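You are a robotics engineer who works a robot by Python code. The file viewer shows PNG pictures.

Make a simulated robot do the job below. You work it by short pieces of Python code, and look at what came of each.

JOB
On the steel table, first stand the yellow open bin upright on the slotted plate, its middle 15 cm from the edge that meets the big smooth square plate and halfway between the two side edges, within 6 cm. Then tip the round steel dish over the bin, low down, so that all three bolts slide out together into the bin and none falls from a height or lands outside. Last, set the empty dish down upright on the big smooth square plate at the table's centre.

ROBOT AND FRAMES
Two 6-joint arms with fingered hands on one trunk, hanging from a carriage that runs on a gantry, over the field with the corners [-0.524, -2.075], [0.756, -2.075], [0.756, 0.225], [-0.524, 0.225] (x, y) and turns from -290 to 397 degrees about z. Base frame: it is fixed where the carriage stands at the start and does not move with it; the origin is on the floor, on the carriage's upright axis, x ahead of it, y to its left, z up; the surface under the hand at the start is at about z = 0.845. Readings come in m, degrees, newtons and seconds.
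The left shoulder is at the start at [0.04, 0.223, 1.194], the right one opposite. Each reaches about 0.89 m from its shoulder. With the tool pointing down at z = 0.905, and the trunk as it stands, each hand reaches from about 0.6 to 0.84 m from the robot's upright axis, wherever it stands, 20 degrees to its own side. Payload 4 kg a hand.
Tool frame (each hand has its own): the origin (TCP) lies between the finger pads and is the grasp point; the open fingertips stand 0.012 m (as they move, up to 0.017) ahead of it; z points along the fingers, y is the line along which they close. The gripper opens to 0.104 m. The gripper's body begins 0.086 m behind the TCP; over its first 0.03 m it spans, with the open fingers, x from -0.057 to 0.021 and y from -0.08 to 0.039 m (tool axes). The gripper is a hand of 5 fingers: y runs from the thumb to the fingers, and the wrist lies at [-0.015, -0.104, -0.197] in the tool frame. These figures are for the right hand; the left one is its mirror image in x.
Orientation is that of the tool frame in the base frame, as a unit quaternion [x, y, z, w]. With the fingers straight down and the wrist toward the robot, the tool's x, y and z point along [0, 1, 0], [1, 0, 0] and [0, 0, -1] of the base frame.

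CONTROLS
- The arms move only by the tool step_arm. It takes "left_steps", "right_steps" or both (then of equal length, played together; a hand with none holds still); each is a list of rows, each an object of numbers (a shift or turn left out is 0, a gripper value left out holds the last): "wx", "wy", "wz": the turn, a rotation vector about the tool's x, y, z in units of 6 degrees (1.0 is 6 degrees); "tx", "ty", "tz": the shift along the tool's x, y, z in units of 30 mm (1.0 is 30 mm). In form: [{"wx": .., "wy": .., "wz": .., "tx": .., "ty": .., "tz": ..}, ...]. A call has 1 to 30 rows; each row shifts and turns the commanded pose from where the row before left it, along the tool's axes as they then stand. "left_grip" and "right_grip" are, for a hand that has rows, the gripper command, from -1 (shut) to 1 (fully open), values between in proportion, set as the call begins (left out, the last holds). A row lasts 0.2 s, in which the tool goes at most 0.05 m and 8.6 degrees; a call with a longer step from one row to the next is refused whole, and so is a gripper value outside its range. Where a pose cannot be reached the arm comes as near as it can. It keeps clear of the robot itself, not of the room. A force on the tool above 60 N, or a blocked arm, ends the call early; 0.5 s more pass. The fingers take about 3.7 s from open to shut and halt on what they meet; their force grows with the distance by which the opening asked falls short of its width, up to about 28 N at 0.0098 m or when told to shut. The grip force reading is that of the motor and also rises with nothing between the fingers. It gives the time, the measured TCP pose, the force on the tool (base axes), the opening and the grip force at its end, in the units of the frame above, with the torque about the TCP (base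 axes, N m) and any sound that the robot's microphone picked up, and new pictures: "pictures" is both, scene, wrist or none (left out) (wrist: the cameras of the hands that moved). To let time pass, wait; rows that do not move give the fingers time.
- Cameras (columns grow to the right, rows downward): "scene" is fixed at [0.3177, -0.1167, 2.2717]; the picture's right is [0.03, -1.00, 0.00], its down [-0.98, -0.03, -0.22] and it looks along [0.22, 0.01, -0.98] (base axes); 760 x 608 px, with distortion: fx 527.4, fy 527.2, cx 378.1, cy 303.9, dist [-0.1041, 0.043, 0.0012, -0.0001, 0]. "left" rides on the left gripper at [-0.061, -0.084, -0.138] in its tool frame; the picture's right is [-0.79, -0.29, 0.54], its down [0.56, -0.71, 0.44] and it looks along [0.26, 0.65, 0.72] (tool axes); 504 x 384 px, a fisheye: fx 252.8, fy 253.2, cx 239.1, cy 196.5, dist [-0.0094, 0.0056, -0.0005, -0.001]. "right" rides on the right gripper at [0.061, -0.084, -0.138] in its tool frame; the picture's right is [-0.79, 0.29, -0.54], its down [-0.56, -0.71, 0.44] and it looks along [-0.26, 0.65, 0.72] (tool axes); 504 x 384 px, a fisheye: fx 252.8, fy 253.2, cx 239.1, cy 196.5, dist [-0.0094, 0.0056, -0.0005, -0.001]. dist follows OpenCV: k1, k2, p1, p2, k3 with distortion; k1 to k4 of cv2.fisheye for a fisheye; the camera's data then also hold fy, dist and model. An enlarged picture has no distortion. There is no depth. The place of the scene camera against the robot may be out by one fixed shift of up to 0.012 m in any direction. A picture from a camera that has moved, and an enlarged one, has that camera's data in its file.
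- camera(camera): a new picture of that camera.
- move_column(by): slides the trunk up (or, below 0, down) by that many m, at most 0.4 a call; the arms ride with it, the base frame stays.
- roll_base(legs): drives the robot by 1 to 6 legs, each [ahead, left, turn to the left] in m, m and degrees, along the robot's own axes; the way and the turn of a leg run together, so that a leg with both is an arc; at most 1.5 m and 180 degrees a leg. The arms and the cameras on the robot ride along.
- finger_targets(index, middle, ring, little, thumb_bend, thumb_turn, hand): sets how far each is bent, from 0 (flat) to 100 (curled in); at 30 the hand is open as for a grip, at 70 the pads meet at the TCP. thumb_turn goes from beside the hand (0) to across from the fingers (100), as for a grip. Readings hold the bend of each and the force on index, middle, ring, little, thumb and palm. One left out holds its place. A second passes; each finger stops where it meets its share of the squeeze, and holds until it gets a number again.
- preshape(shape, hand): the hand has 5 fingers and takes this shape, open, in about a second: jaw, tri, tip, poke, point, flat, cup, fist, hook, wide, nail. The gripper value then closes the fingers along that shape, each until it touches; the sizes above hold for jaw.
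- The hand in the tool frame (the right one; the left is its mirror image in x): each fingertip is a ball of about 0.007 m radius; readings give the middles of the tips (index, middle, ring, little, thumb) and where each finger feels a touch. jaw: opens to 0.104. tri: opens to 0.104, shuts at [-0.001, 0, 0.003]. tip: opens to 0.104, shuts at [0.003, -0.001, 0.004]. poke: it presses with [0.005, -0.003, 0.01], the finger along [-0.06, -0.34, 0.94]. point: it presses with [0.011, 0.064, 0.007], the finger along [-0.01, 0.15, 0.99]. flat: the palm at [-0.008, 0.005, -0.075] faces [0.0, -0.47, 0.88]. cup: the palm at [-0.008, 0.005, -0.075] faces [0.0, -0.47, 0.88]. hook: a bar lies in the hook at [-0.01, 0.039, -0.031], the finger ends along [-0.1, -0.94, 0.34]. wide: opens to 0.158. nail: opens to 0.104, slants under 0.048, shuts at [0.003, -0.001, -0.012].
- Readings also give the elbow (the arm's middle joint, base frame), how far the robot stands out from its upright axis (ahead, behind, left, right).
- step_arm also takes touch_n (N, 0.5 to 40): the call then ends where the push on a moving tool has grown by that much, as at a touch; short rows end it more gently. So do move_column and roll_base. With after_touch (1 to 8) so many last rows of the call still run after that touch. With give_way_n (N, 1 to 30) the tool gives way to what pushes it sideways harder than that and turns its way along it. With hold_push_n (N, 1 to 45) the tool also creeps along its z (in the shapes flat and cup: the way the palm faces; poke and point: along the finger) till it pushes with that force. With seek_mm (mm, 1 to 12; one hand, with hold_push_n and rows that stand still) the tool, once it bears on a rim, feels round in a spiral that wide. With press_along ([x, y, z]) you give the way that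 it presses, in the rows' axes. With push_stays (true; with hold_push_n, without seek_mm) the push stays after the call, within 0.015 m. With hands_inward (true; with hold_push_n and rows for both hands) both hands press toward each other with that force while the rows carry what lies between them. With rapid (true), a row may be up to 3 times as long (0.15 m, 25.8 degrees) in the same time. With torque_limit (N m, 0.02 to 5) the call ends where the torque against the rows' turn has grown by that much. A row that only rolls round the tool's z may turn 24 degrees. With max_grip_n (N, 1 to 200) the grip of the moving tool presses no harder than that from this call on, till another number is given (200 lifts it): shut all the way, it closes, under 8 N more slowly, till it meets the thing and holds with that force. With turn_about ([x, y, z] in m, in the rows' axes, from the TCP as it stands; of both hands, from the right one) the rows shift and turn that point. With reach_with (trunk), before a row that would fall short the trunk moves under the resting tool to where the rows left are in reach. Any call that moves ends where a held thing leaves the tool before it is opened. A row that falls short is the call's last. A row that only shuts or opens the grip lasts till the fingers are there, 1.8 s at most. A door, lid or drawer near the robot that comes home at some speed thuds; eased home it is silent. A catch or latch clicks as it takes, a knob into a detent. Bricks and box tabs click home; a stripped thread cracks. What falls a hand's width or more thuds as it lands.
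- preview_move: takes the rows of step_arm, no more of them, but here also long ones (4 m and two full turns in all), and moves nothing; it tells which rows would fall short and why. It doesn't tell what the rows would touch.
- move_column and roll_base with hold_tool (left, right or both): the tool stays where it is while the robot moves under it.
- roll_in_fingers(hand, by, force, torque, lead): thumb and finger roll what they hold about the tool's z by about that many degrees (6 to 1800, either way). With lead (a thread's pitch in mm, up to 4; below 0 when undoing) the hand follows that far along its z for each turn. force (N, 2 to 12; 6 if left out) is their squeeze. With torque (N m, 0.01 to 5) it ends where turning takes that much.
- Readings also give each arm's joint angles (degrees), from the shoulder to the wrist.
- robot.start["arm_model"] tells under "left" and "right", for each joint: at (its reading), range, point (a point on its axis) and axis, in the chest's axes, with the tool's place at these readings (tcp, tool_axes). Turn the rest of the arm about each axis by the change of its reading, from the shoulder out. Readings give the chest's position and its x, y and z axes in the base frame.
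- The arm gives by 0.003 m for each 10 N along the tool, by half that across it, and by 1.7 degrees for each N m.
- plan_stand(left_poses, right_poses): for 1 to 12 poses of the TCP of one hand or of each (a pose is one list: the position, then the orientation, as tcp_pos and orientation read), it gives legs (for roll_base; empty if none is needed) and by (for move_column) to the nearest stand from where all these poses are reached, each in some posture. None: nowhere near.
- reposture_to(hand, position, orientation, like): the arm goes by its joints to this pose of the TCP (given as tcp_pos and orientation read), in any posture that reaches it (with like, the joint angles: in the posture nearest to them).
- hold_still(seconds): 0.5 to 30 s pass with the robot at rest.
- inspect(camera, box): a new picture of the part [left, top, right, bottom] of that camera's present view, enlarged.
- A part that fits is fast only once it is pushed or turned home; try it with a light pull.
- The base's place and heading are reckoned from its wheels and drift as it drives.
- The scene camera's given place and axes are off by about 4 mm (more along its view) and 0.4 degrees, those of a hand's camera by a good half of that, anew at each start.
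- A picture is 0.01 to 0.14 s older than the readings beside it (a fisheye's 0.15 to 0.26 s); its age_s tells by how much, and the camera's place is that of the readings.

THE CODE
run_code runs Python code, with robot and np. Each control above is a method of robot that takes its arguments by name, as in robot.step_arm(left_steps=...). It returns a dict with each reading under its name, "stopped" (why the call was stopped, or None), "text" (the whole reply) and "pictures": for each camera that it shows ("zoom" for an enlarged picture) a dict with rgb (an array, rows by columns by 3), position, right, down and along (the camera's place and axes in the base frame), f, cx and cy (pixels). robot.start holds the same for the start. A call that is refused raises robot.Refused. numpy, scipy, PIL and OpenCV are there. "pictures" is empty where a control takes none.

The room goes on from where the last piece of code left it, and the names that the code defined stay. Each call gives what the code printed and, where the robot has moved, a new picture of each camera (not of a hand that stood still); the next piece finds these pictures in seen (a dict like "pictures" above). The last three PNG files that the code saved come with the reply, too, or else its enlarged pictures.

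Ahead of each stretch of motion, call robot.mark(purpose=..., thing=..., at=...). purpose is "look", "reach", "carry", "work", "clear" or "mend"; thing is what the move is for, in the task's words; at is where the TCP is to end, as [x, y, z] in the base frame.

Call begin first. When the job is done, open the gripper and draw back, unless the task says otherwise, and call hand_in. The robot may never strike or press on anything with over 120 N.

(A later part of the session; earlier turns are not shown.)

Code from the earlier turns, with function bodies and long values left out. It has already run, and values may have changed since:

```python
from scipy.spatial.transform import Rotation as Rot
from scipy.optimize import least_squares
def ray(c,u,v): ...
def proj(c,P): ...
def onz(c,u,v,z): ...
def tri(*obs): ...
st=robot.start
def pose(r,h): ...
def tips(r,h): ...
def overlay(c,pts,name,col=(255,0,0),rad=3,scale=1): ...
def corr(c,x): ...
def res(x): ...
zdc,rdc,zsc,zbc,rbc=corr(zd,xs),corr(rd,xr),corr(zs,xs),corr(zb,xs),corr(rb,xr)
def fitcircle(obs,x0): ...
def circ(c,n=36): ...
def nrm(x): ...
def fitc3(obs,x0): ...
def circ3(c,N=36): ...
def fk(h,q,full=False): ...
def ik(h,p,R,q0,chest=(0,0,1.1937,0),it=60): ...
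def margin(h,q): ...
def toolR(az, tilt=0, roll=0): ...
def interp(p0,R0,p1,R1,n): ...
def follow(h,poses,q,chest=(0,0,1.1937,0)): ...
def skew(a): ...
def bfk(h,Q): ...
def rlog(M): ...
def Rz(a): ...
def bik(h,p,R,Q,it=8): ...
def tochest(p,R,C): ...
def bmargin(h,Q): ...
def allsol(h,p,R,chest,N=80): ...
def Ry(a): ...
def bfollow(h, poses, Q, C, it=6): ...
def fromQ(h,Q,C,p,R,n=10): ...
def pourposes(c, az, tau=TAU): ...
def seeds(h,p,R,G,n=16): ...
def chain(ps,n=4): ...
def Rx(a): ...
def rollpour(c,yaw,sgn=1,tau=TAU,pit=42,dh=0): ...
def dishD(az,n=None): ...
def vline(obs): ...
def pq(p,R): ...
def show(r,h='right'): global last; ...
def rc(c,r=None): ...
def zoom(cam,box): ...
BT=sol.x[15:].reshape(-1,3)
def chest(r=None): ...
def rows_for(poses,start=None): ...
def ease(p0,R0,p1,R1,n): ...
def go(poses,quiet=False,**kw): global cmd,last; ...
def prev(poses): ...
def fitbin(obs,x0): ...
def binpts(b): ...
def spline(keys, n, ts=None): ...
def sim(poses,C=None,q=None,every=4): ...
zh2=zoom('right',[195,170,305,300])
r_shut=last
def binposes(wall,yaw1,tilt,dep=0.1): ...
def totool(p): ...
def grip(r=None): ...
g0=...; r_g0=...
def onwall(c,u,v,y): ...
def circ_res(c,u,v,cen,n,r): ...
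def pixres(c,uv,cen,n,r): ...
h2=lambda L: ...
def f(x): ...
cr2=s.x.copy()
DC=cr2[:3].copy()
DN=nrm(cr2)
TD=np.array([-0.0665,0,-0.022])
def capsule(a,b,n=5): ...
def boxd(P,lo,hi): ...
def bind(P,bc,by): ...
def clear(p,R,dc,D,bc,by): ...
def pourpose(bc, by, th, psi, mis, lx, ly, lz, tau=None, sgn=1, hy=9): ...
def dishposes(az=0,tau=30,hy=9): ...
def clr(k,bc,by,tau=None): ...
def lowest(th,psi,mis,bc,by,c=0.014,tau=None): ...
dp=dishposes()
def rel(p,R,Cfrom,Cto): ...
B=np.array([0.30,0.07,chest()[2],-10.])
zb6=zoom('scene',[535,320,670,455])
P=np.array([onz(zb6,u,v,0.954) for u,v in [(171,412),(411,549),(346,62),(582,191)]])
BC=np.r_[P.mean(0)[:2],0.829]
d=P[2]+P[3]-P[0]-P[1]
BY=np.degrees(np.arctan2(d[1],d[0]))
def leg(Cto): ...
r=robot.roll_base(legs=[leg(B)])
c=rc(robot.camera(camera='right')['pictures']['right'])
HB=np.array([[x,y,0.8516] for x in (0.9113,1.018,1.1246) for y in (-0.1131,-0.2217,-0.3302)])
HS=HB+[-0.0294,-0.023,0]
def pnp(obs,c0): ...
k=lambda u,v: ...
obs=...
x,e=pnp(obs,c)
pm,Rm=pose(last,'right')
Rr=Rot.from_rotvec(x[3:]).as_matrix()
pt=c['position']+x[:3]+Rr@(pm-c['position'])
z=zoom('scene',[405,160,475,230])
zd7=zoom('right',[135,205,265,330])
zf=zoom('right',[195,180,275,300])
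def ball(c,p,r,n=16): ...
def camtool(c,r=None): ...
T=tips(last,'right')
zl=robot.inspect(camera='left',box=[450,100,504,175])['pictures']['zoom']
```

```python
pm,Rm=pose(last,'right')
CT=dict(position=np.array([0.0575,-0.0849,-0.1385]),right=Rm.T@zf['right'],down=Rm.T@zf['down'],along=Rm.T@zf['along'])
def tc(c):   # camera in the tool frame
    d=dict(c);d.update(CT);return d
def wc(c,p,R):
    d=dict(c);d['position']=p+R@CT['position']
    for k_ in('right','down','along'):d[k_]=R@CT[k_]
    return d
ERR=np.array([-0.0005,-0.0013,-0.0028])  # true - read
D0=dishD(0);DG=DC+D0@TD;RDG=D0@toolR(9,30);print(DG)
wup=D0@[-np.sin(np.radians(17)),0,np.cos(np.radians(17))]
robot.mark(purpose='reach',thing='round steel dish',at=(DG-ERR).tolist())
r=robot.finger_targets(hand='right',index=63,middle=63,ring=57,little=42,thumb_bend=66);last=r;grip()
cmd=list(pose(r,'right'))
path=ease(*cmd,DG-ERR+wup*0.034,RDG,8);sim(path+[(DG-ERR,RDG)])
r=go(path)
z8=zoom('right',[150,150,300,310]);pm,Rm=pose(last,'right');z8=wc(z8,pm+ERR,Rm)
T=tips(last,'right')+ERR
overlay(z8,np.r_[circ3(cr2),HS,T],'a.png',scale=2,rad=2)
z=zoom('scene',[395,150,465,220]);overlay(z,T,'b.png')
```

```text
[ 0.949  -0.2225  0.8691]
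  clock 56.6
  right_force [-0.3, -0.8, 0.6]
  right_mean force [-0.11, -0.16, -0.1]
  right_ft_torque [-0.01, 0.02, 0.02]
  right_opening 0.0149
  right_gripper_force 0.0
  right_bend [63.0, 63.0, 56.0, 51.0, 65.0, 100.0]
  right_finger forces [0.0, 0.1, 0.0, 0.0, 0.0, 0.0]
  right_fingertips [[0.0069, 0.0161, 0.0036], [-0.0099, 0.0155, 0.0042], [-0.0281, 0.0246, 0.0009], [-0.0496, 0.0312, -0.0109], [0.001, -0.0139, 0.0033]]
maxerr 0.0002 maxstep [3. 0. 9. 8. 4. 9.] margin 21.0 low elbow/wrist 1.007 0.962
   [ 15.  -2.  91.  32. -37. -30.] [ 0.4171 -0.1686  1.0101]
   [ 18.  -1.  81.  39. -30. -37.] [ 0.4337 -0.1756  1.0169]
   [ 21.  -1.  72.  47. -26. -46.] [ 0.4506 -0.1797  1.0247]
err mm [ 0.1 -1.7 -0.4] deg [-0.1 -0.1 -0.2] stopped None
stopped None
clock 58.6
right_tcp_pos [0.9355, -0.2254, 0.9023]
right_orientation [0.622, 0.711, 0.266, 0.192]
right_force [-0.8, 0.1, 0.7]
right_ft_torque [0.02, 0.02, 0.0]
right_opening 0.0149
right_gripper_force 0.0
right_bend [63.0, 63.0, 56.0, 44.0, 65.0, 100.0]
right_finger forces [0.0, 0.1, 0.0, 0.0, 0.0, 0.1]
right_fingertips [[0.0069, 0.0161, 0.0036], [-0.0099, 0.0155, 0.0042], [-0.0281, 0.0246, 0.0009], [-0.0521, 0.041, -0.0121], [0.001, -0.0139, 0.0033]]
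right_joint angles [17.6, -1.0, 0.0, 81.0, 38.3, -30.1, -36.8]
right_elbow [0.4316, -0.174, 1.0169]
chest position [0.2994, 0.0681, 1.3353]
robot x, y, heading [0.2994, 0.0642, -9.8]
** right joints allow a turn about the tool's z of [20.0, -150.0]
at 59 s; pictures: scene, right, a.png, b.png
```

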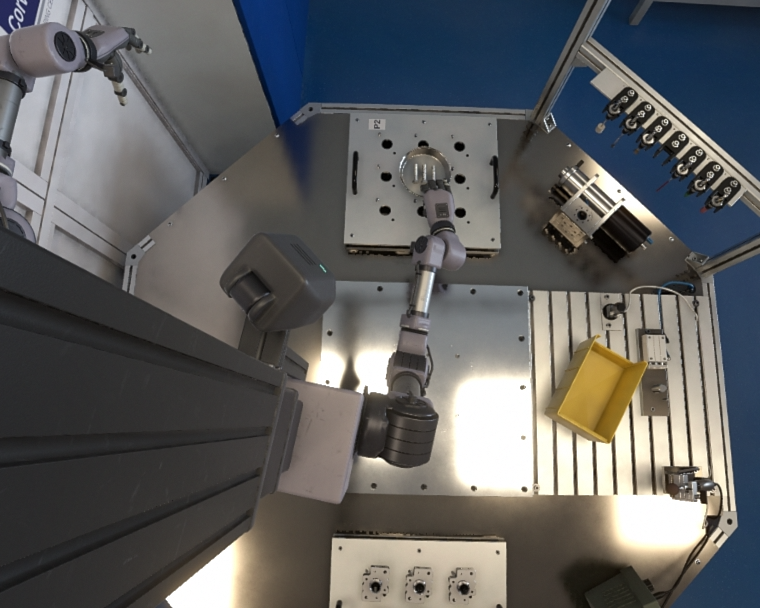

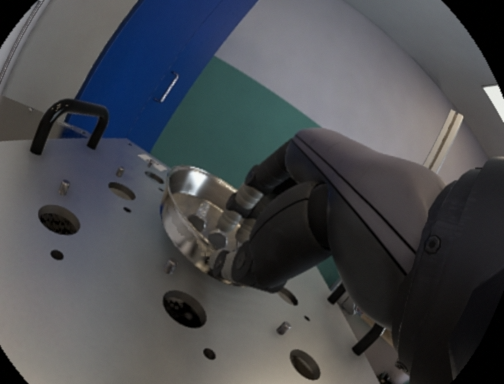

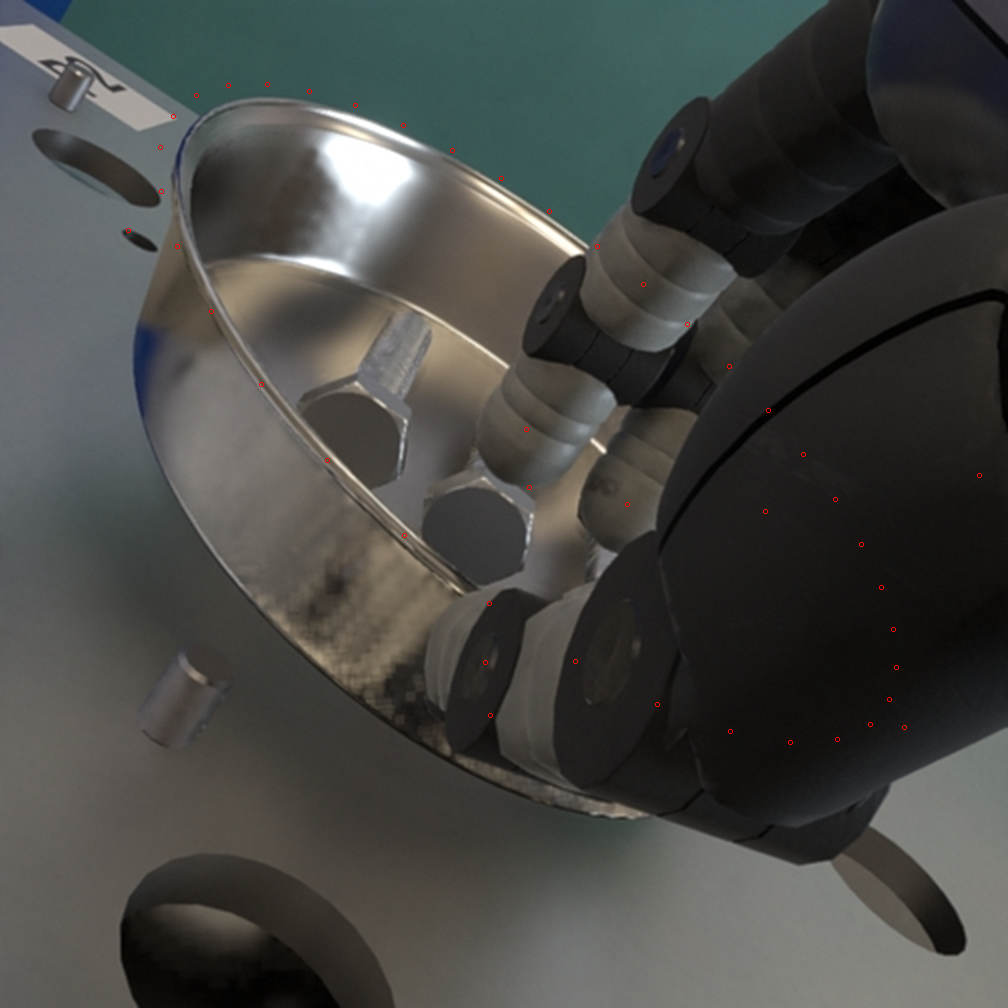

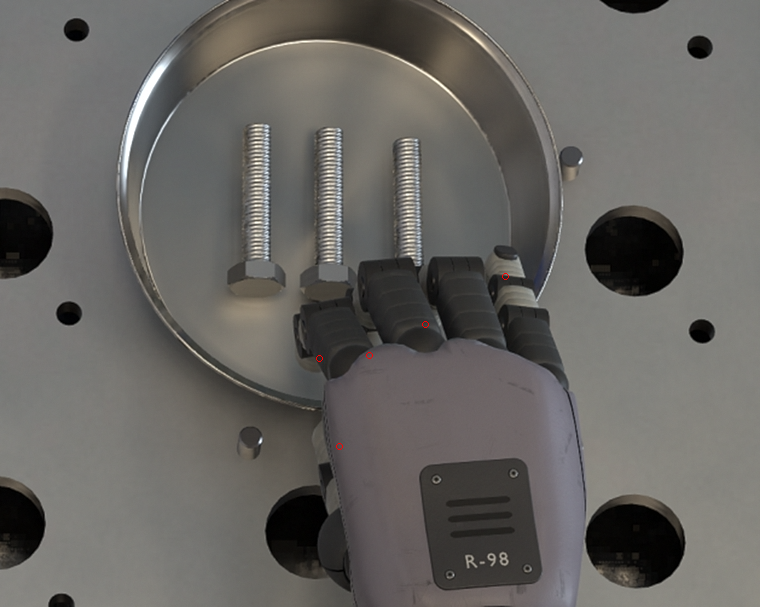

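```python
def fitdish(c,rimp,botp,cen0,n0,extra=None):
    e1=np.cross(n0,[1,0,0.01]);e1/=np.linalg.norm(e1);e2=np.cross(n0,e1)
    def nn(x):n=n0+x[3]*e1+x[4]*e2;return n/np.linalg.norm(n)
    def f(x):
        n=nn(x);o=pixres(c,rimp,x[:3],n,0.0750)+(pixres(c,botp,x[:3]-n*0.0295,n,0.0638) if len(botp) else [])
        if extra:
            for c2,pp_ in extra:o+=pixres(c2,pp_,x[:3],n,0.075)
        return o
    s=least_squares(f,np.r_[cen0,0,0],x_scale=0.01);return s.x[:3],nn(s.x),np.abs(s.fun).max().round(1)
cen,n,e=fitdish(z8,h2([(265,100),(176,190),(215,313),(300,425),(440,566),(400,135),(500,186),(570,236)]),h2([(134,360),(160,462),(220,562),(330,675),(450,760),(630,819),(270,256),(390,295),(480,347)]),DC,DN)
print(cen,n,e,cen-DC,DN)
# fingertips in dish cylinder coords
def cyl(P,cen,n):
    d=np.atleast_2d(P)-cen;h=d@n;return np.stack([np.linalg.norm(d-np.outer(h,n),axis=1),h],1)
print(cyl(T,cen,n))
overlay(z8,np.r_[circ3(np.r_[cen,0.075,n[:2]/n[2]]),circ3(np.r_[cen-n*0.0295,0.0638,n[:2]/n[2]])],'a.png',scale=2,rad=2)
zl=robot.inspect(camera='left',box=[456,108,502,165])['pictures']['zoom'];overlay(zl,np.r_[T,circ3(cr2)],'b.png',scale=2,rad=1)
```

```text
[ 1.013  -0.2274  0.898 ] [-0.1235 -0.0849  0.9887] 1.8 [ 0.0009 -0.0024 -0.0014] [-0.1291 -0.0809  0.9883]
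[[0.0636 0.016 ]
 [0.0607 0.0154]
 [0.0565 0.0229]
 [0.061  0.0426]
 [0.0875 0.0012]]
at 59 s; pictures: a.png, b.png
```

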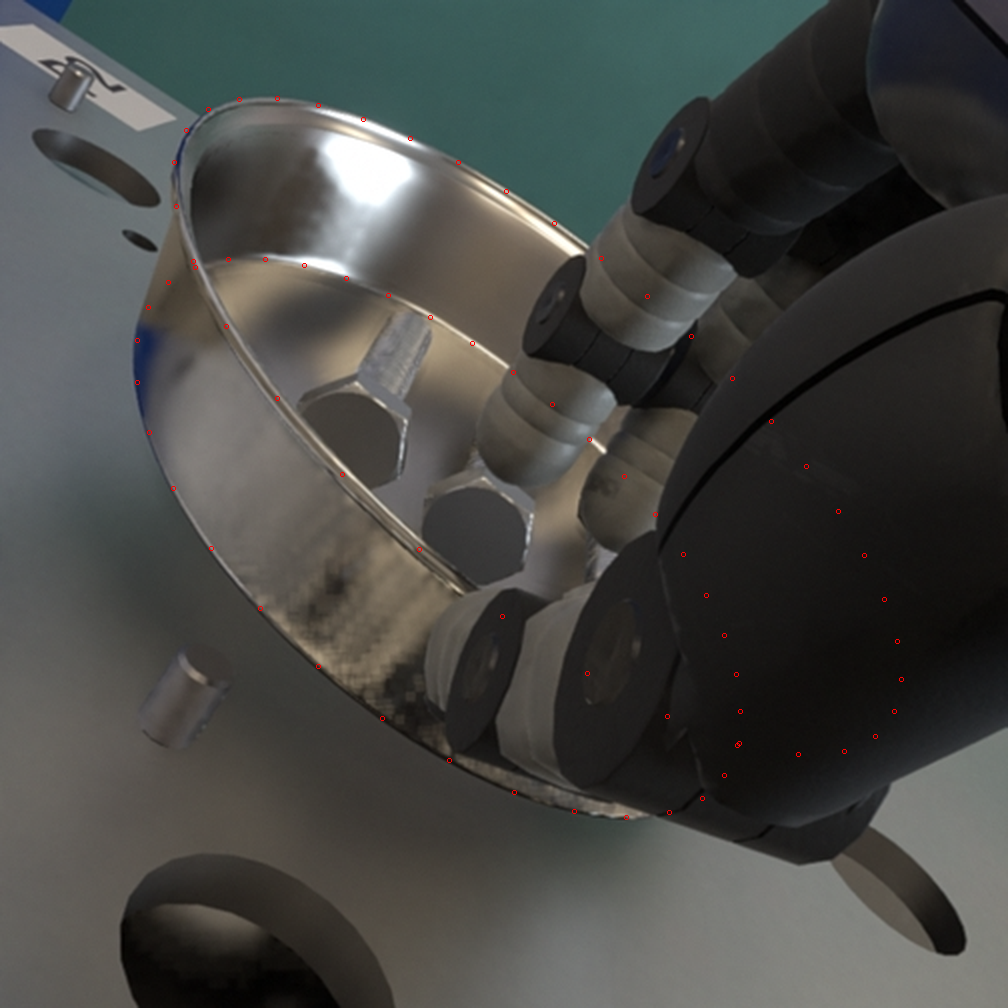

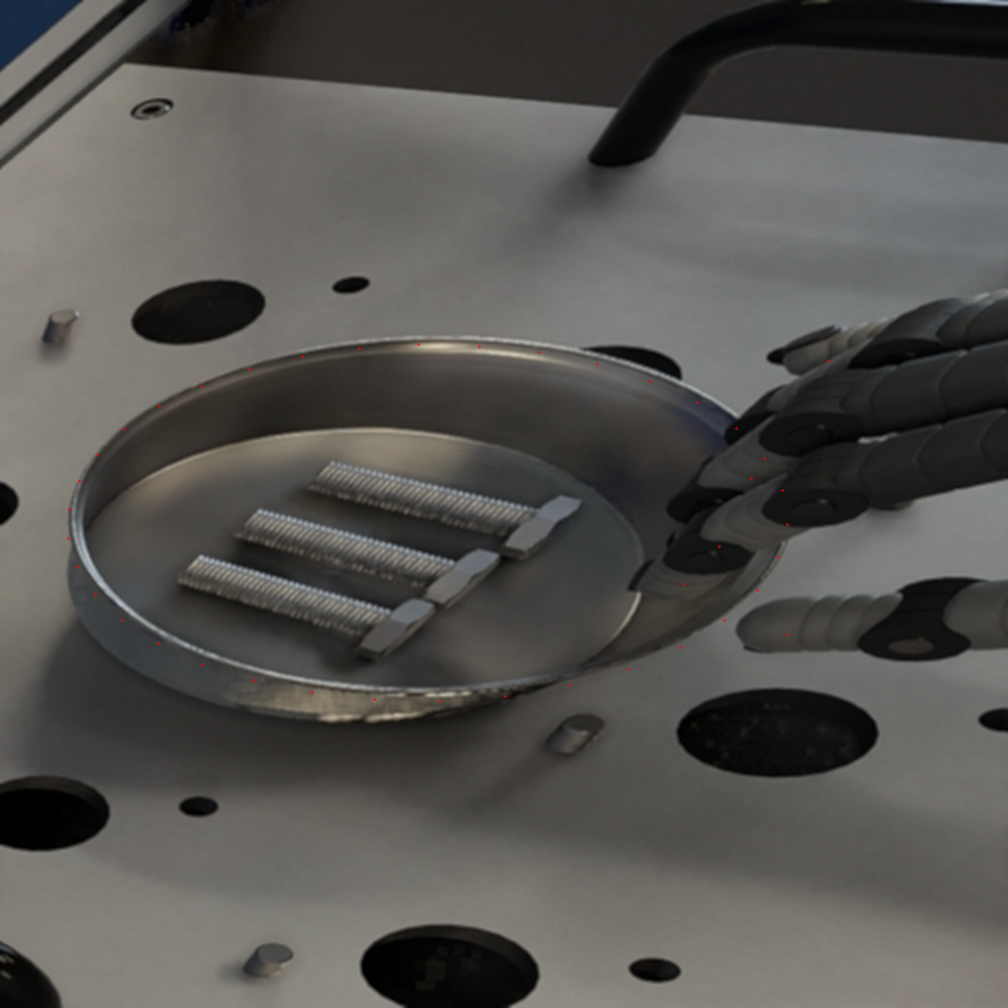

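```python
dv=np.array([-0.33,0.485,0.81]);CT['position']=np.array([0.0575,-0.0849,-0.1385])-0.005*dv
ERR2=ERR-(cen-DC)+0.005*Rm@dv;print(ERR2)
print(cyl(tips(last,'right')+ERR2,DC,DN))
pg=DG-ERR2+RDG[:,1]*0.002+[0,0,-0.0005]
Tg=pg+ERR2+np.array(last['right_fingertips'])@RDG.T;print(cyl(Tg,DC,DN),Tg)
cmd=[pm.copy(),cmd[1]]
robot.mark(purpose='reach',thing='round steel dish',at=pg.tolist())
path=spline([(pg+wup*0.024-RDG[:,1]*0.0005,RDG),(pg,RDG)],9)
r=go(path,touch_n=2.5,quiet=True);grip()
z9=zoom('right',[150,150,300,310]);overlay(z9,[],'a.png',scale=2)
zl=robot.inspect(camera='left',box=[456,108,502,165])['pictures']['zoom'];overlay(zl,np.r_[tips(last,'right')+ERR2,circ3(cr2)],'b.png',scale=2,rad=1)
```

```text
[ 0.0032  0.0003 -0.0032]
[[ 0.059   0.0142]
 [ 0.0564  0.0134]
 [ 0.053   0.0209]
 [ 0.0591  0.0404]
 [ 0.0832 -0.0006]]
[[ 0.0513 -0.0166]
 [ 0.0485 -0.0174]
 [ 0.0458 -0.01  ]
 [ 0.0542  0.0095]
 [ 0.0753 -0.0313]] [[ 0.9643 -0.2136  0.8773]
 [ 0.9668 -0.2302  0.8754]
 [ 0.9747 -0.2478  0.8825]
 [ 0.9835 -0.2719  0.9014]
 [ 0.9415 -0.2221  0.8587]]
err mm [0.4 0.9 1.3] deg [-0.1 -0.1 -0.2] stopped None
  clock 60.8
  right_force [0.2, -0.2, 1.3]
  right_ft_torque [-0.01, 0.0, -0.01]
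  right_opening 0.0143
  right_gripper_force 0.4
  right_bend [63.0, 63.0, 56.0, 44.0, 66.0, 100.0]
  right_finger forces [0.0, 0.0, 0.0, 0.0, 0.6, 0.0]
  right_fingertips [[0.0069, 0.0161, 0.0036], [-0.0099, 0.0155, 0.0042], [-0.0281, 0.0246, 0.0009], [-0.0514, 0.0404, -0.0122], [0.001, -0.0129, 0.0026]]
  right_touch [None, None, None, None, [0.0046, -0.0152, 0.0128]]
at 61 s; pictures: scene, right, a.png, b.png
```

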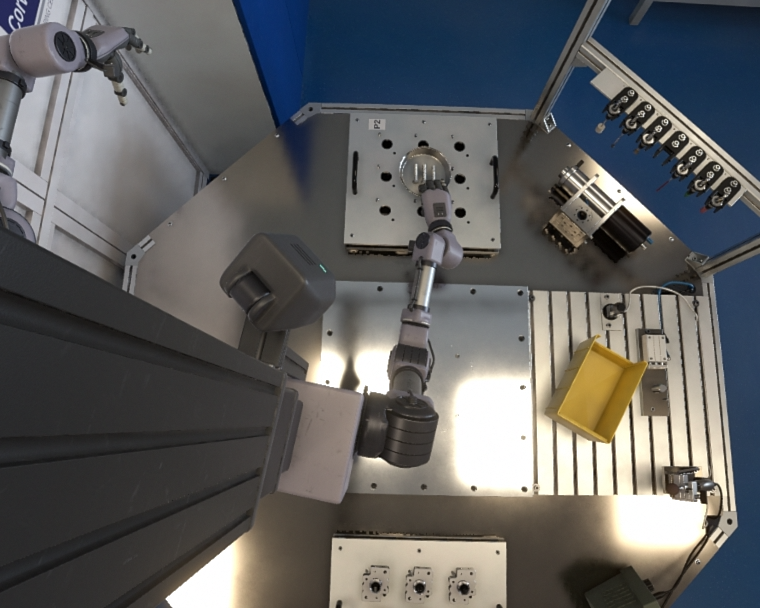

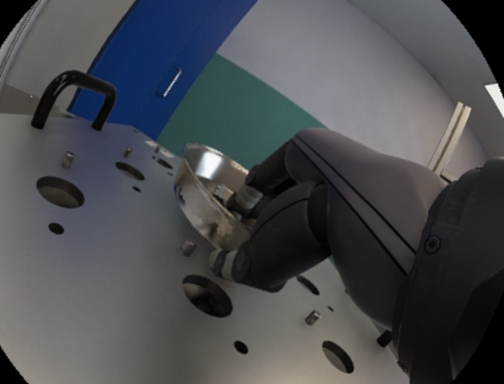

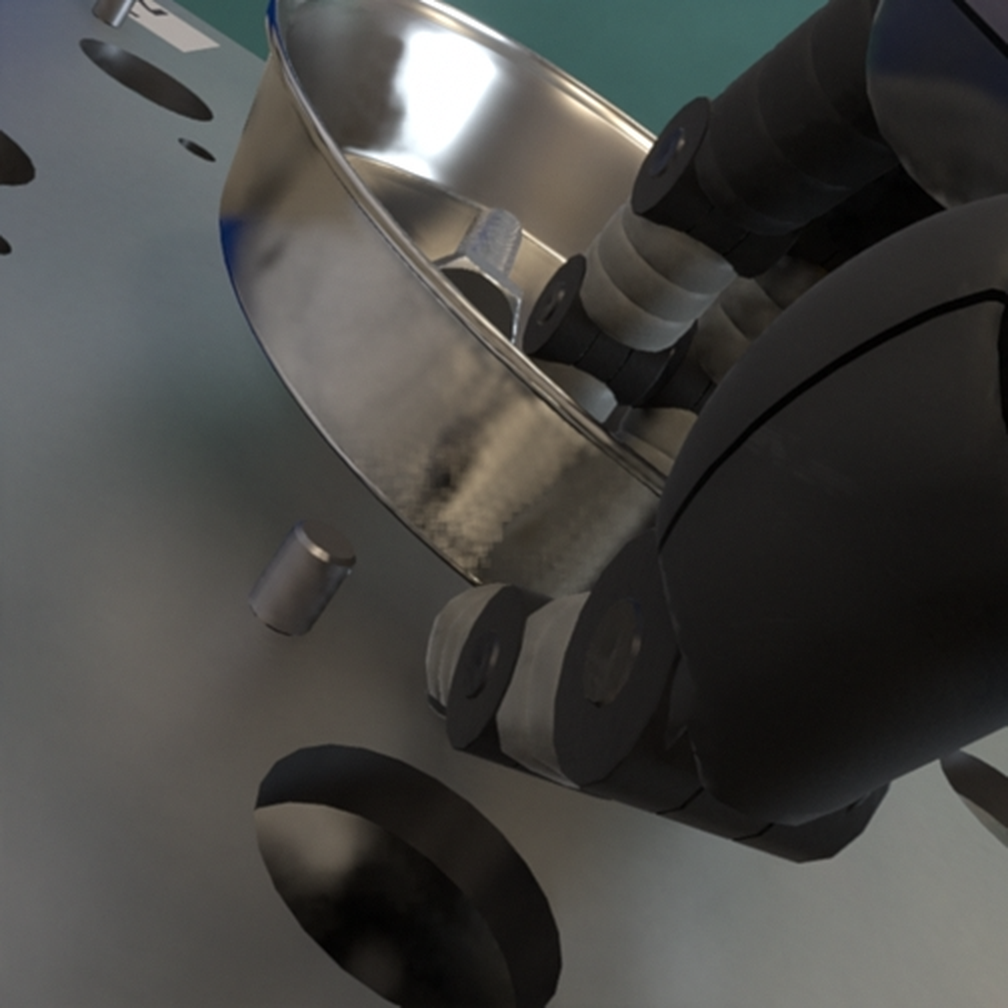

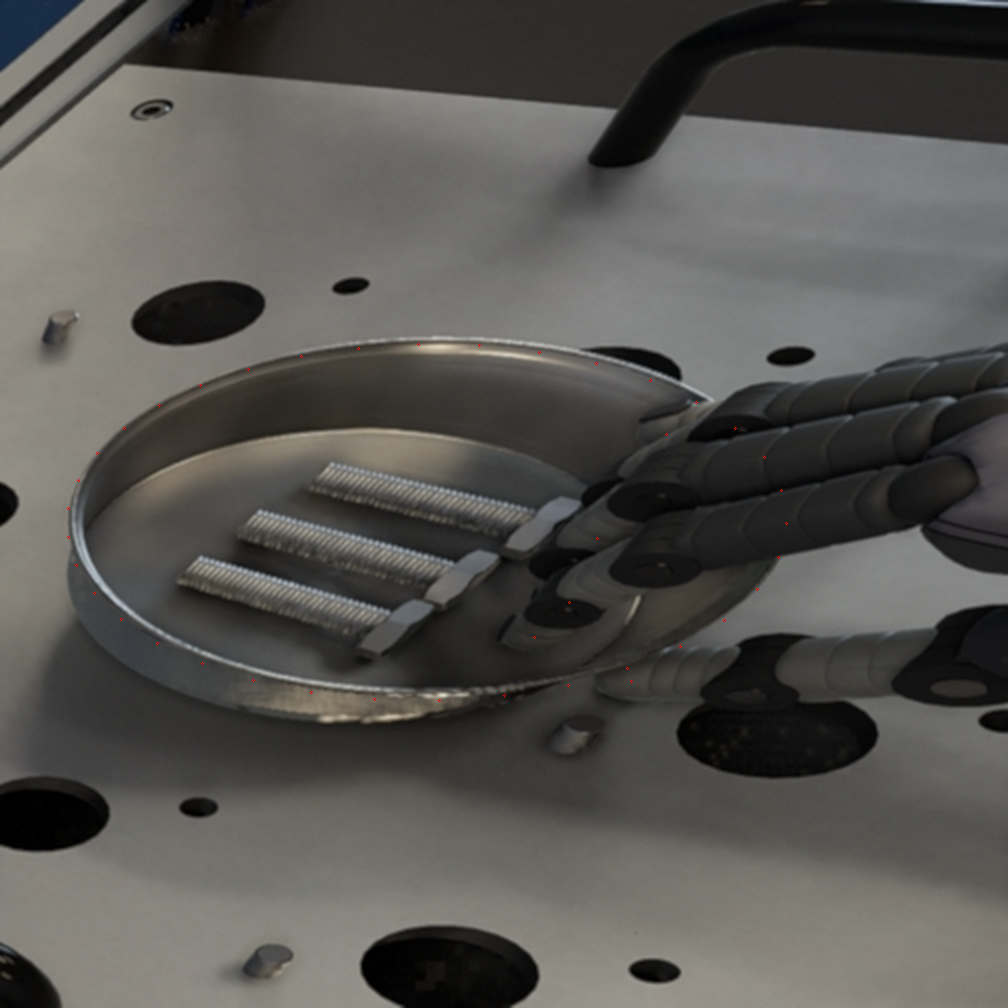

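```python
pm,Rm=pose(last,'right')
cen,n,e=fitdish(tc(z9),h2([(272,45),(320,143),(400,251),(500,355),(600,440),(655,482),(440,5),(540,55),(640,122)]),h2([(220,225),(250,325),(330,442),(400,516),(470,580),(370,159),(530,236)]),Rm.T@(DC-ERR2-pm),Rm.T@DN)
print(cen,n,e,Rm.T@(DC-ERR2-pm),Rm.T@DN)
print(cyl(np.array(last['right_fingertips']),cen,n))
print(cyl(np.array([[0.006,0.0055,0.004],[-0.01,0.0055,0.004],[-0.026,0.009,0],[0,-0.007,0.003],[0,0,0]]),cen,n))
```

```text
[-0.01    0.0648  0.0132] [ 0.0027  0.5002 -0.8659] 1.2 [-0.0112  0.065   0.0143] [-0.0029  0.502  -0.8649]
[[ 0.0499 -0.016 ]
 [ 0.0472 -0.0169]
 [ 0.0448 -0.0095]
 [ 0.0535  0.0097]
 [ 0.0734 -0.0296]]
[[ 0.0582 -0.0216]
 [ 0.0559 -0.0217]
 [ 0.0572 -0.0165]
 [ 0.068  -0.027 ]
 [ 0.0635 -0.0209]]
at 61 s; pictures: none, as the robot has not moved
```

```python
cmd=[pm.copy(),cmd[1]]
r=go([(cmd[0]+[-0.002,0,0.0005],cmd[1])],quiet=True)
r=robot.finger_targets(hand='right',index=80,middle=80,ring=74,thumb_bend=80);last=r;grip()
z10=zoom('right',[150,135,300,295]);overlay(z10,[],'a.png',scale=2)
zl=robot.inspect(camera='left',box=[456,108,502,165])['pictures']['zoom'];overlay(zl,[],'b.png',scale=2,rad=1)
```

```text
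err mm [2.  0.8 0.3] deg [-0.1 -0.1 -0.2] stopped None
  clock 62.6
  right_force [2.0, 2.0, 0.3]
  right_mean force [0.11, 0.3, 0.06]
  right_ft_torque [-0.15, 0.04, 0.2]
  right_opening 0.0
  right_gripper_force 19.0
  right_bend [69.0, 71.0, 71.0, 44.0, 75.0, 100.0]
  right_finger forces [8.2, 5.9, 6.3, 0.1, 17.8, 0.0]
  right_fingertips [[0.0073, 0.0107, 0.001], [-0.0096, 0.0077, 0.0004], [-0.0274, 0.0084, -0.0033], [-0.0518, 0.0407, -0.0123], [0.0042, -0.0028, 0.001]]
  right_touch [[0.0076, 0.0081, 0.001], [-0.0098, 0.0041, -0.0007], [-0.0271, 0.004, -0.0049], None, [0.0023, 0.0008, 0.0011]]
at 63 s; pictures: scene, right, a.png, b.png
```

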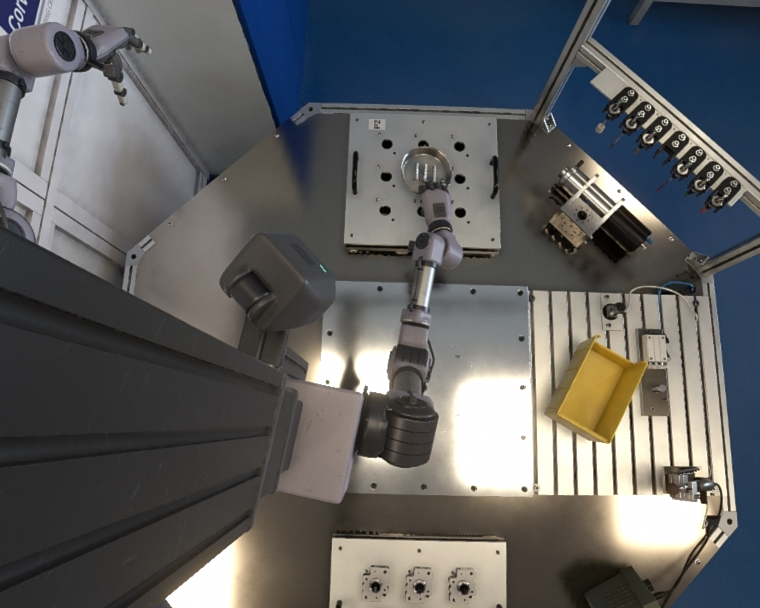

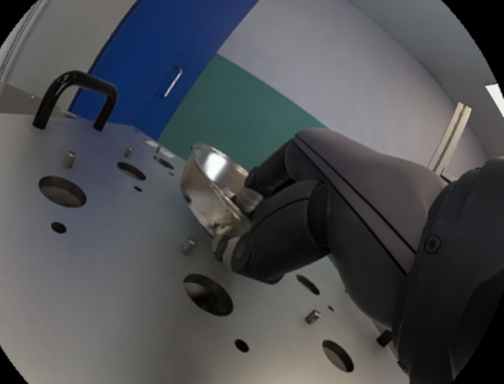

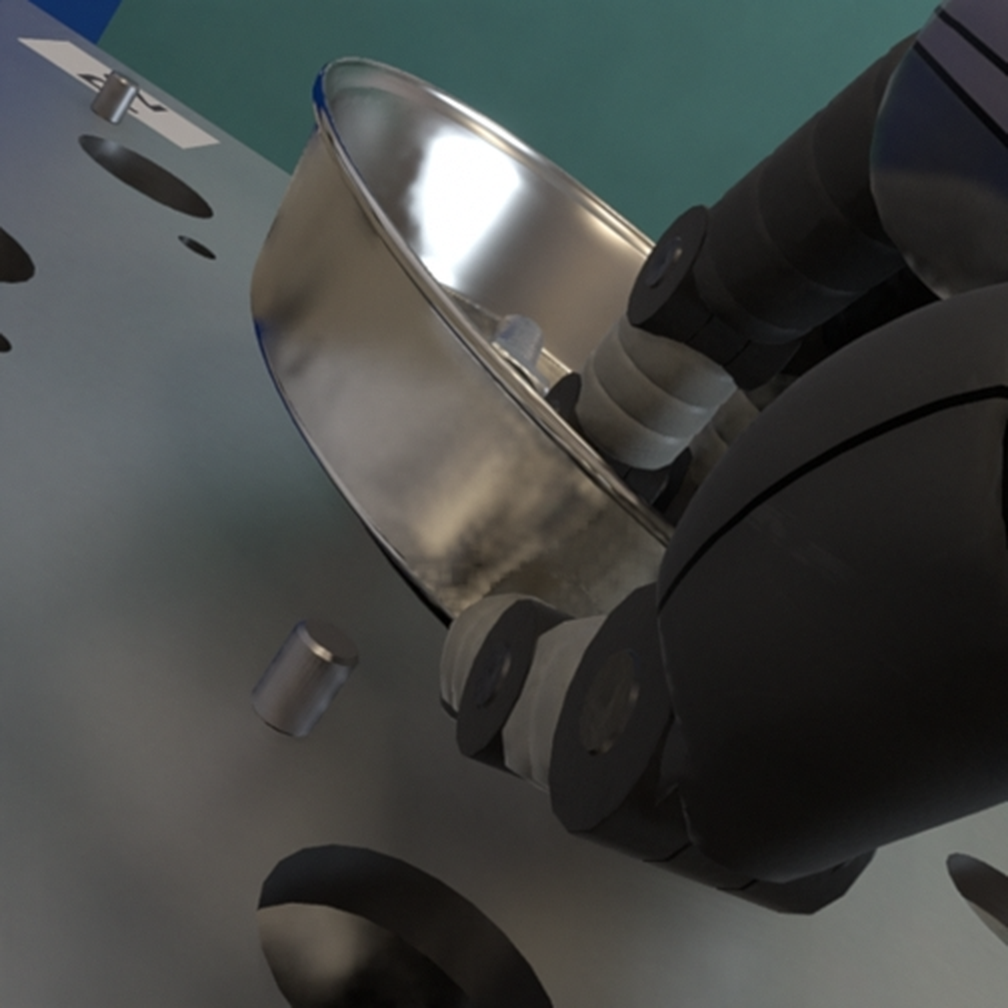

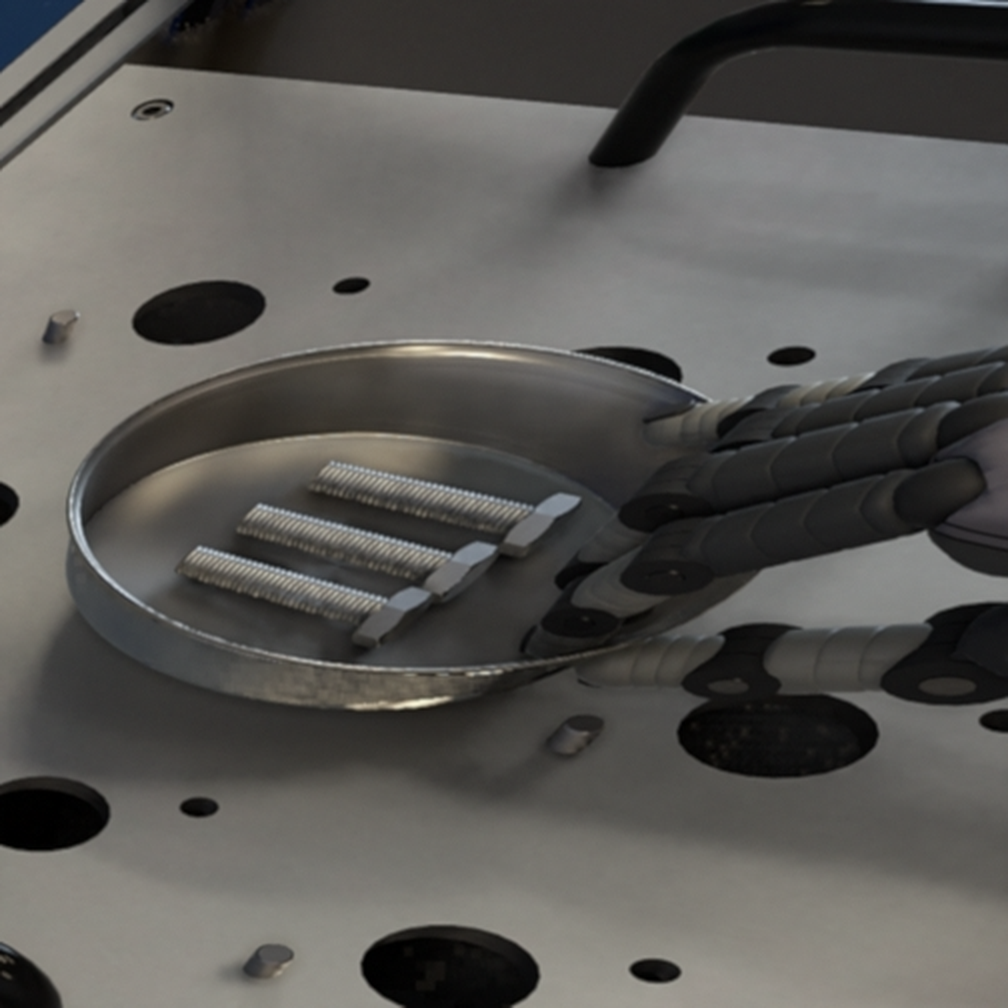

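```python
cmd=[pose(last,'right')[0],cmd[1]]
r=go([tuple(cmd)],right_grip=-1,max_grip_n=20,quiet=True);grip()
z10=zoom('right',[150,135,300,295]);overlay(z10,[],'a.png',scale=2)
zl=robot.inspect(camera='left',box=[456,108,502,165])['pictures']['zoom'];overlay(zl,[],'b.png',scale=2,rad=1)
z=zoom('scene',[395,145,465,215]);overlay(z,[],'c.png')
```

```text
err mm [-0.6 -1.6 -0.4] deg [-0.2 -0.2 -0.2] stopped None
  clock 63.5
  right_force [-1.3, 0.2, 0.0]
  right_mean force [-0.01, 0.89, 0.41]
  right_ft_torque [0.0, -0.02, 0.03]
  right_opening 0.0097
  right_gripper_force 20.3
  right_bend [67.0, 69.0, 68.0, 59.0, 75.0, 100.0]
  right_finger forces [9.4, 5.1, 1.4, 0.5, 15.1, 0.1]
  right_fingertips [[0.0064, 0.0134, 0.003], [-0.0106, 0.0099, 0.0017], [-0.0274, 0.0115, 0.0001], [-0.049, 0.0218, -0.0122], [0.0037, -0.0019, 0.0005]]
  right_touch [[0.0079, 0.0087, 0.002], [-0.007, 0.0062, 0.0062], [-0.0263, 0.0062, -0.0014], [-0.0496, 0.0172, -0.0131], [0.0003, 0.0026, 0.0019]]
at 63 s; pictures: scene, right, a.png, b.png, c.png
```

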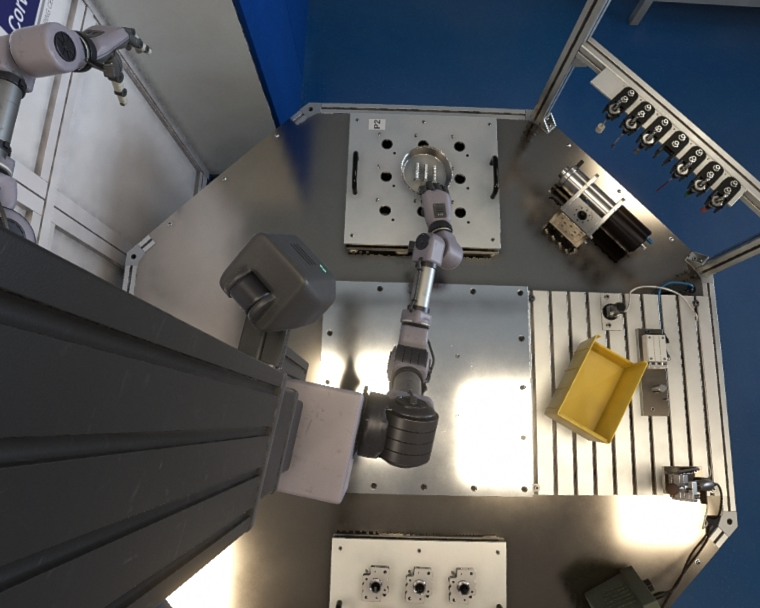

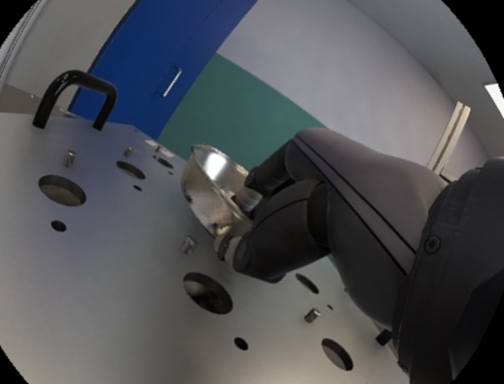

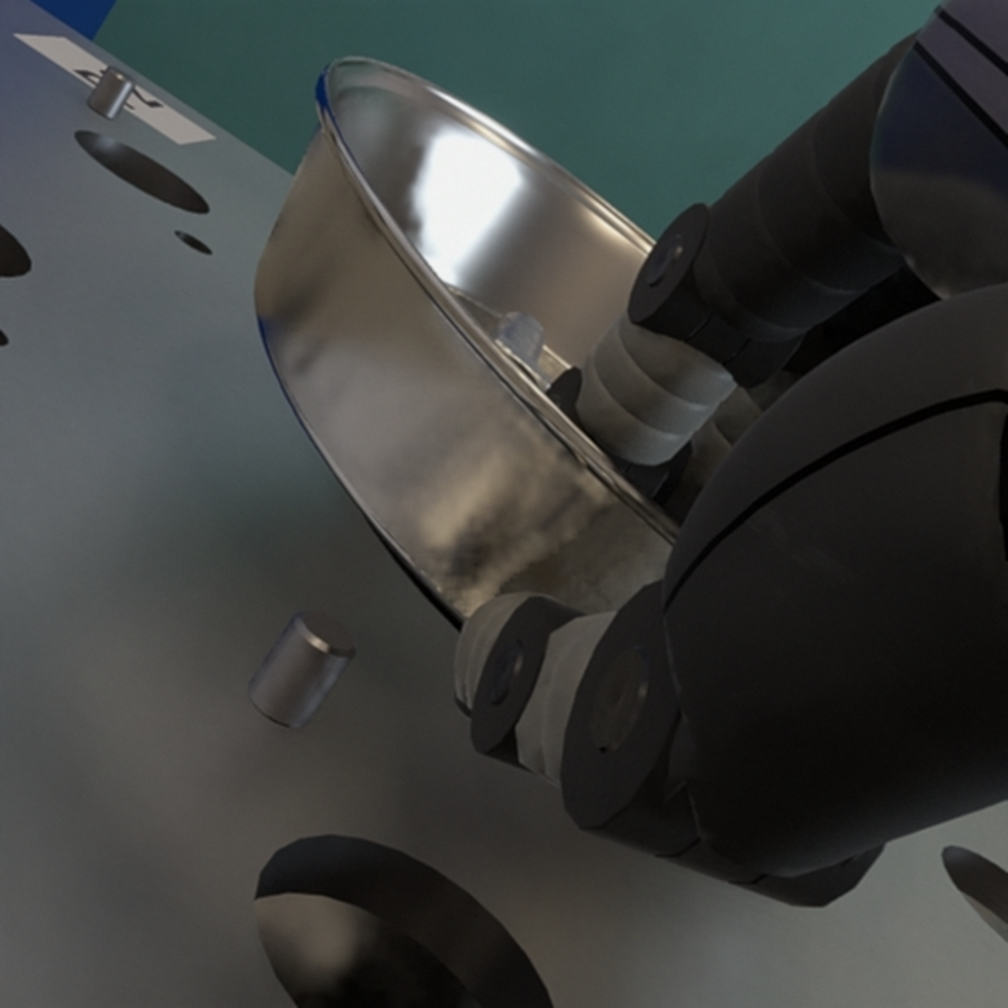

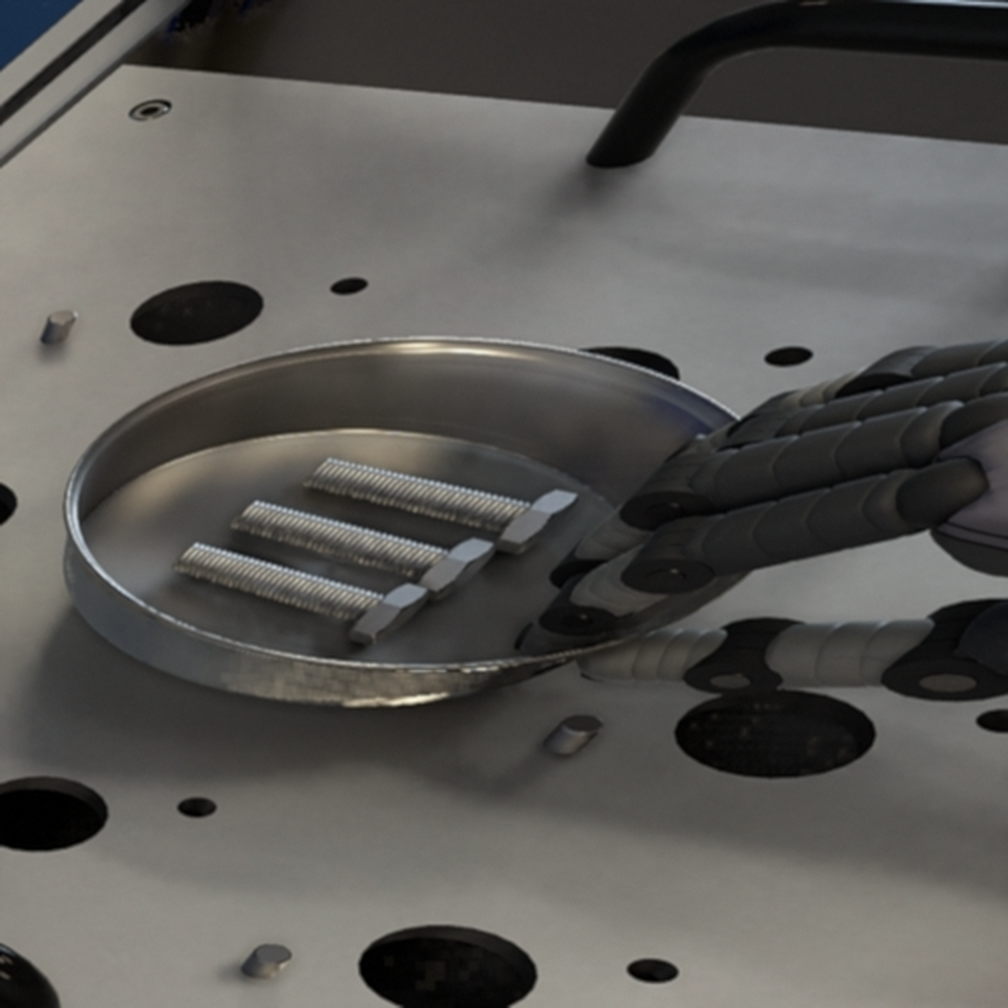

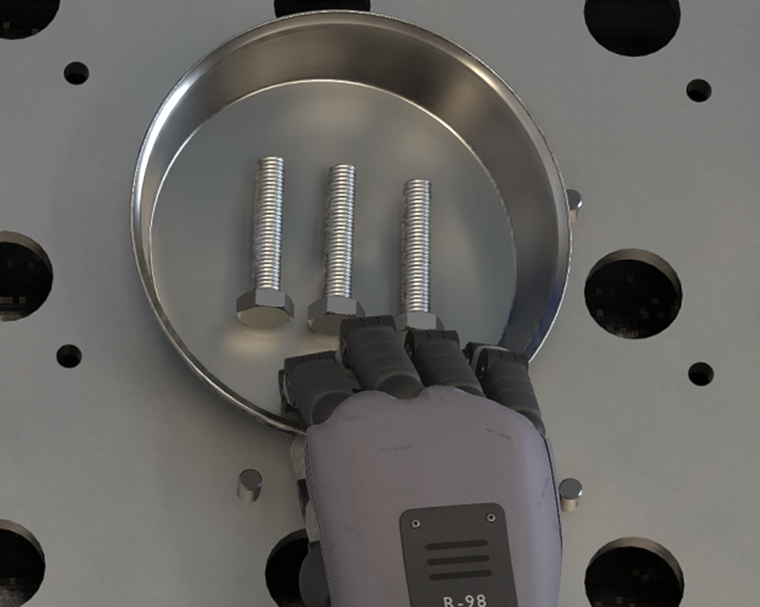

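```python
cen,n,e=fitdish(tc(z10),h2([(355,58),(317,95),(345,180),(420,296),(520,405),(600,481),(665,536),(450,92),(550,158),(630,228)]),h2([(255,300),(275,385),(330,475),(390,548),(450,610)]),cen,n)
print(cen,n,e,'tau',np.degrees(np.arctan2(n[1],-n[2])))
print(cyl(np.array(last['right_fingertips']),cen,n));print(cyl(np.array(last['right_touch']),cen,n))
pm,Rm=pose(last,'right');print(pm+Rm@cen+ERR2,Rm@n)
```

```text
[-0.0144  0.0713  0.0188] [-0.0591  0.5216 -0.8511] 2.6 tau 31.5019703818873
[[ 0.0609 -0.018 ]
 [ 0.0613 -0.0177]
 [ 0.0623 -0.0145]
 [ 0.0678  0.0026]
 [ 0.0739 -0.0237]]
[[ 0.0657 -0.0197]
 [ 0.0624 -0.0237]
 [ 0.0673 -0.0161]
 [ 0.072   0.001 ]
 [ 0.0687 -0.0224]]
[ 1.0195 -0.2271  0.8999] [-0.0984 -0.1315  0.9864]
at 63 s; pictures: none, as the robot has not moved
```

```python
robot.mark(purpose='carry',thing='round steel dish',at=[0.335,-0.635,1.0])
cmd=[pm.copy(),cmd[1]]
R1=Ry(-4)@Rx(-6)@cmd[1]
path=ease(*cmd,cmd[0]+[-0.003,0,0.022],R1,8);sim(path)
r=go(path,quiet=True);grip()
z11=zoom('right',[150,135,300,295]);overlay(z11,[],'a.png',scale=2)
zl=robot.inspect(camera='left',box=[456,104,504,165])['pictures']['zoom'];overlay(zl,[],'b.png',scale=2,rad=1)
z=zoom('scene',[395,145,465,215]);overlay(z,[],'c.png')
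```

```text
maxerr 0.0001 maxstep [0. 0. 1. 1. 0. 1.] margin 21.0 low elbow/wrist 1.018 0.965
   [ 19.  -1.  76.  44. -26. -46.] [ 0.4416 -0.1743  1.0202]
   [ 18.  -2.  78.  42. -25. -48.] [ 0.436  -0.1693  1.0176]
   [ 18.  -2.  78.  42. -25. -48.] [ 0.436  -0.1693  1.0176]
err mm [-1.   1.1  0.5] deg [ 0.1  0.3 -0.3] stopped None
  clock 65.7
  right_force [-0.1, 0.3, -3.9]
  right_ft_torque [0.02, 0.25, 0.01]
  right_opening 0.0101
  right_gripper_force 20.5
  right_bend [66.0, 70.0, 69.0, 63.0, 73.0, 100.0]
  right_finger forces [13.4, 3.5, 0.9, 1.1, 19.0, 0.1]
  right_fingertips [[0.0064, 0.0134, 0.003], [-0.0099, 0.0091, 0.0018], [-0.0269, 0.0091, -0.0009], [-0.0466, 0.017, -0.0117], [0.0045, -0.0016, -0.0004]]
  right_touch [[0.0087, 0.0105, 0.0011], [-0.0092, 0.004, -0.0007], [-0.0259, 0.0036, -0.0029], [-0.0469, 0.0128, -0.0115], [0.0015, 0.0011, 0.0022]]
at 66 s; pictures: scene, right, a.png, b.png, c.png
```

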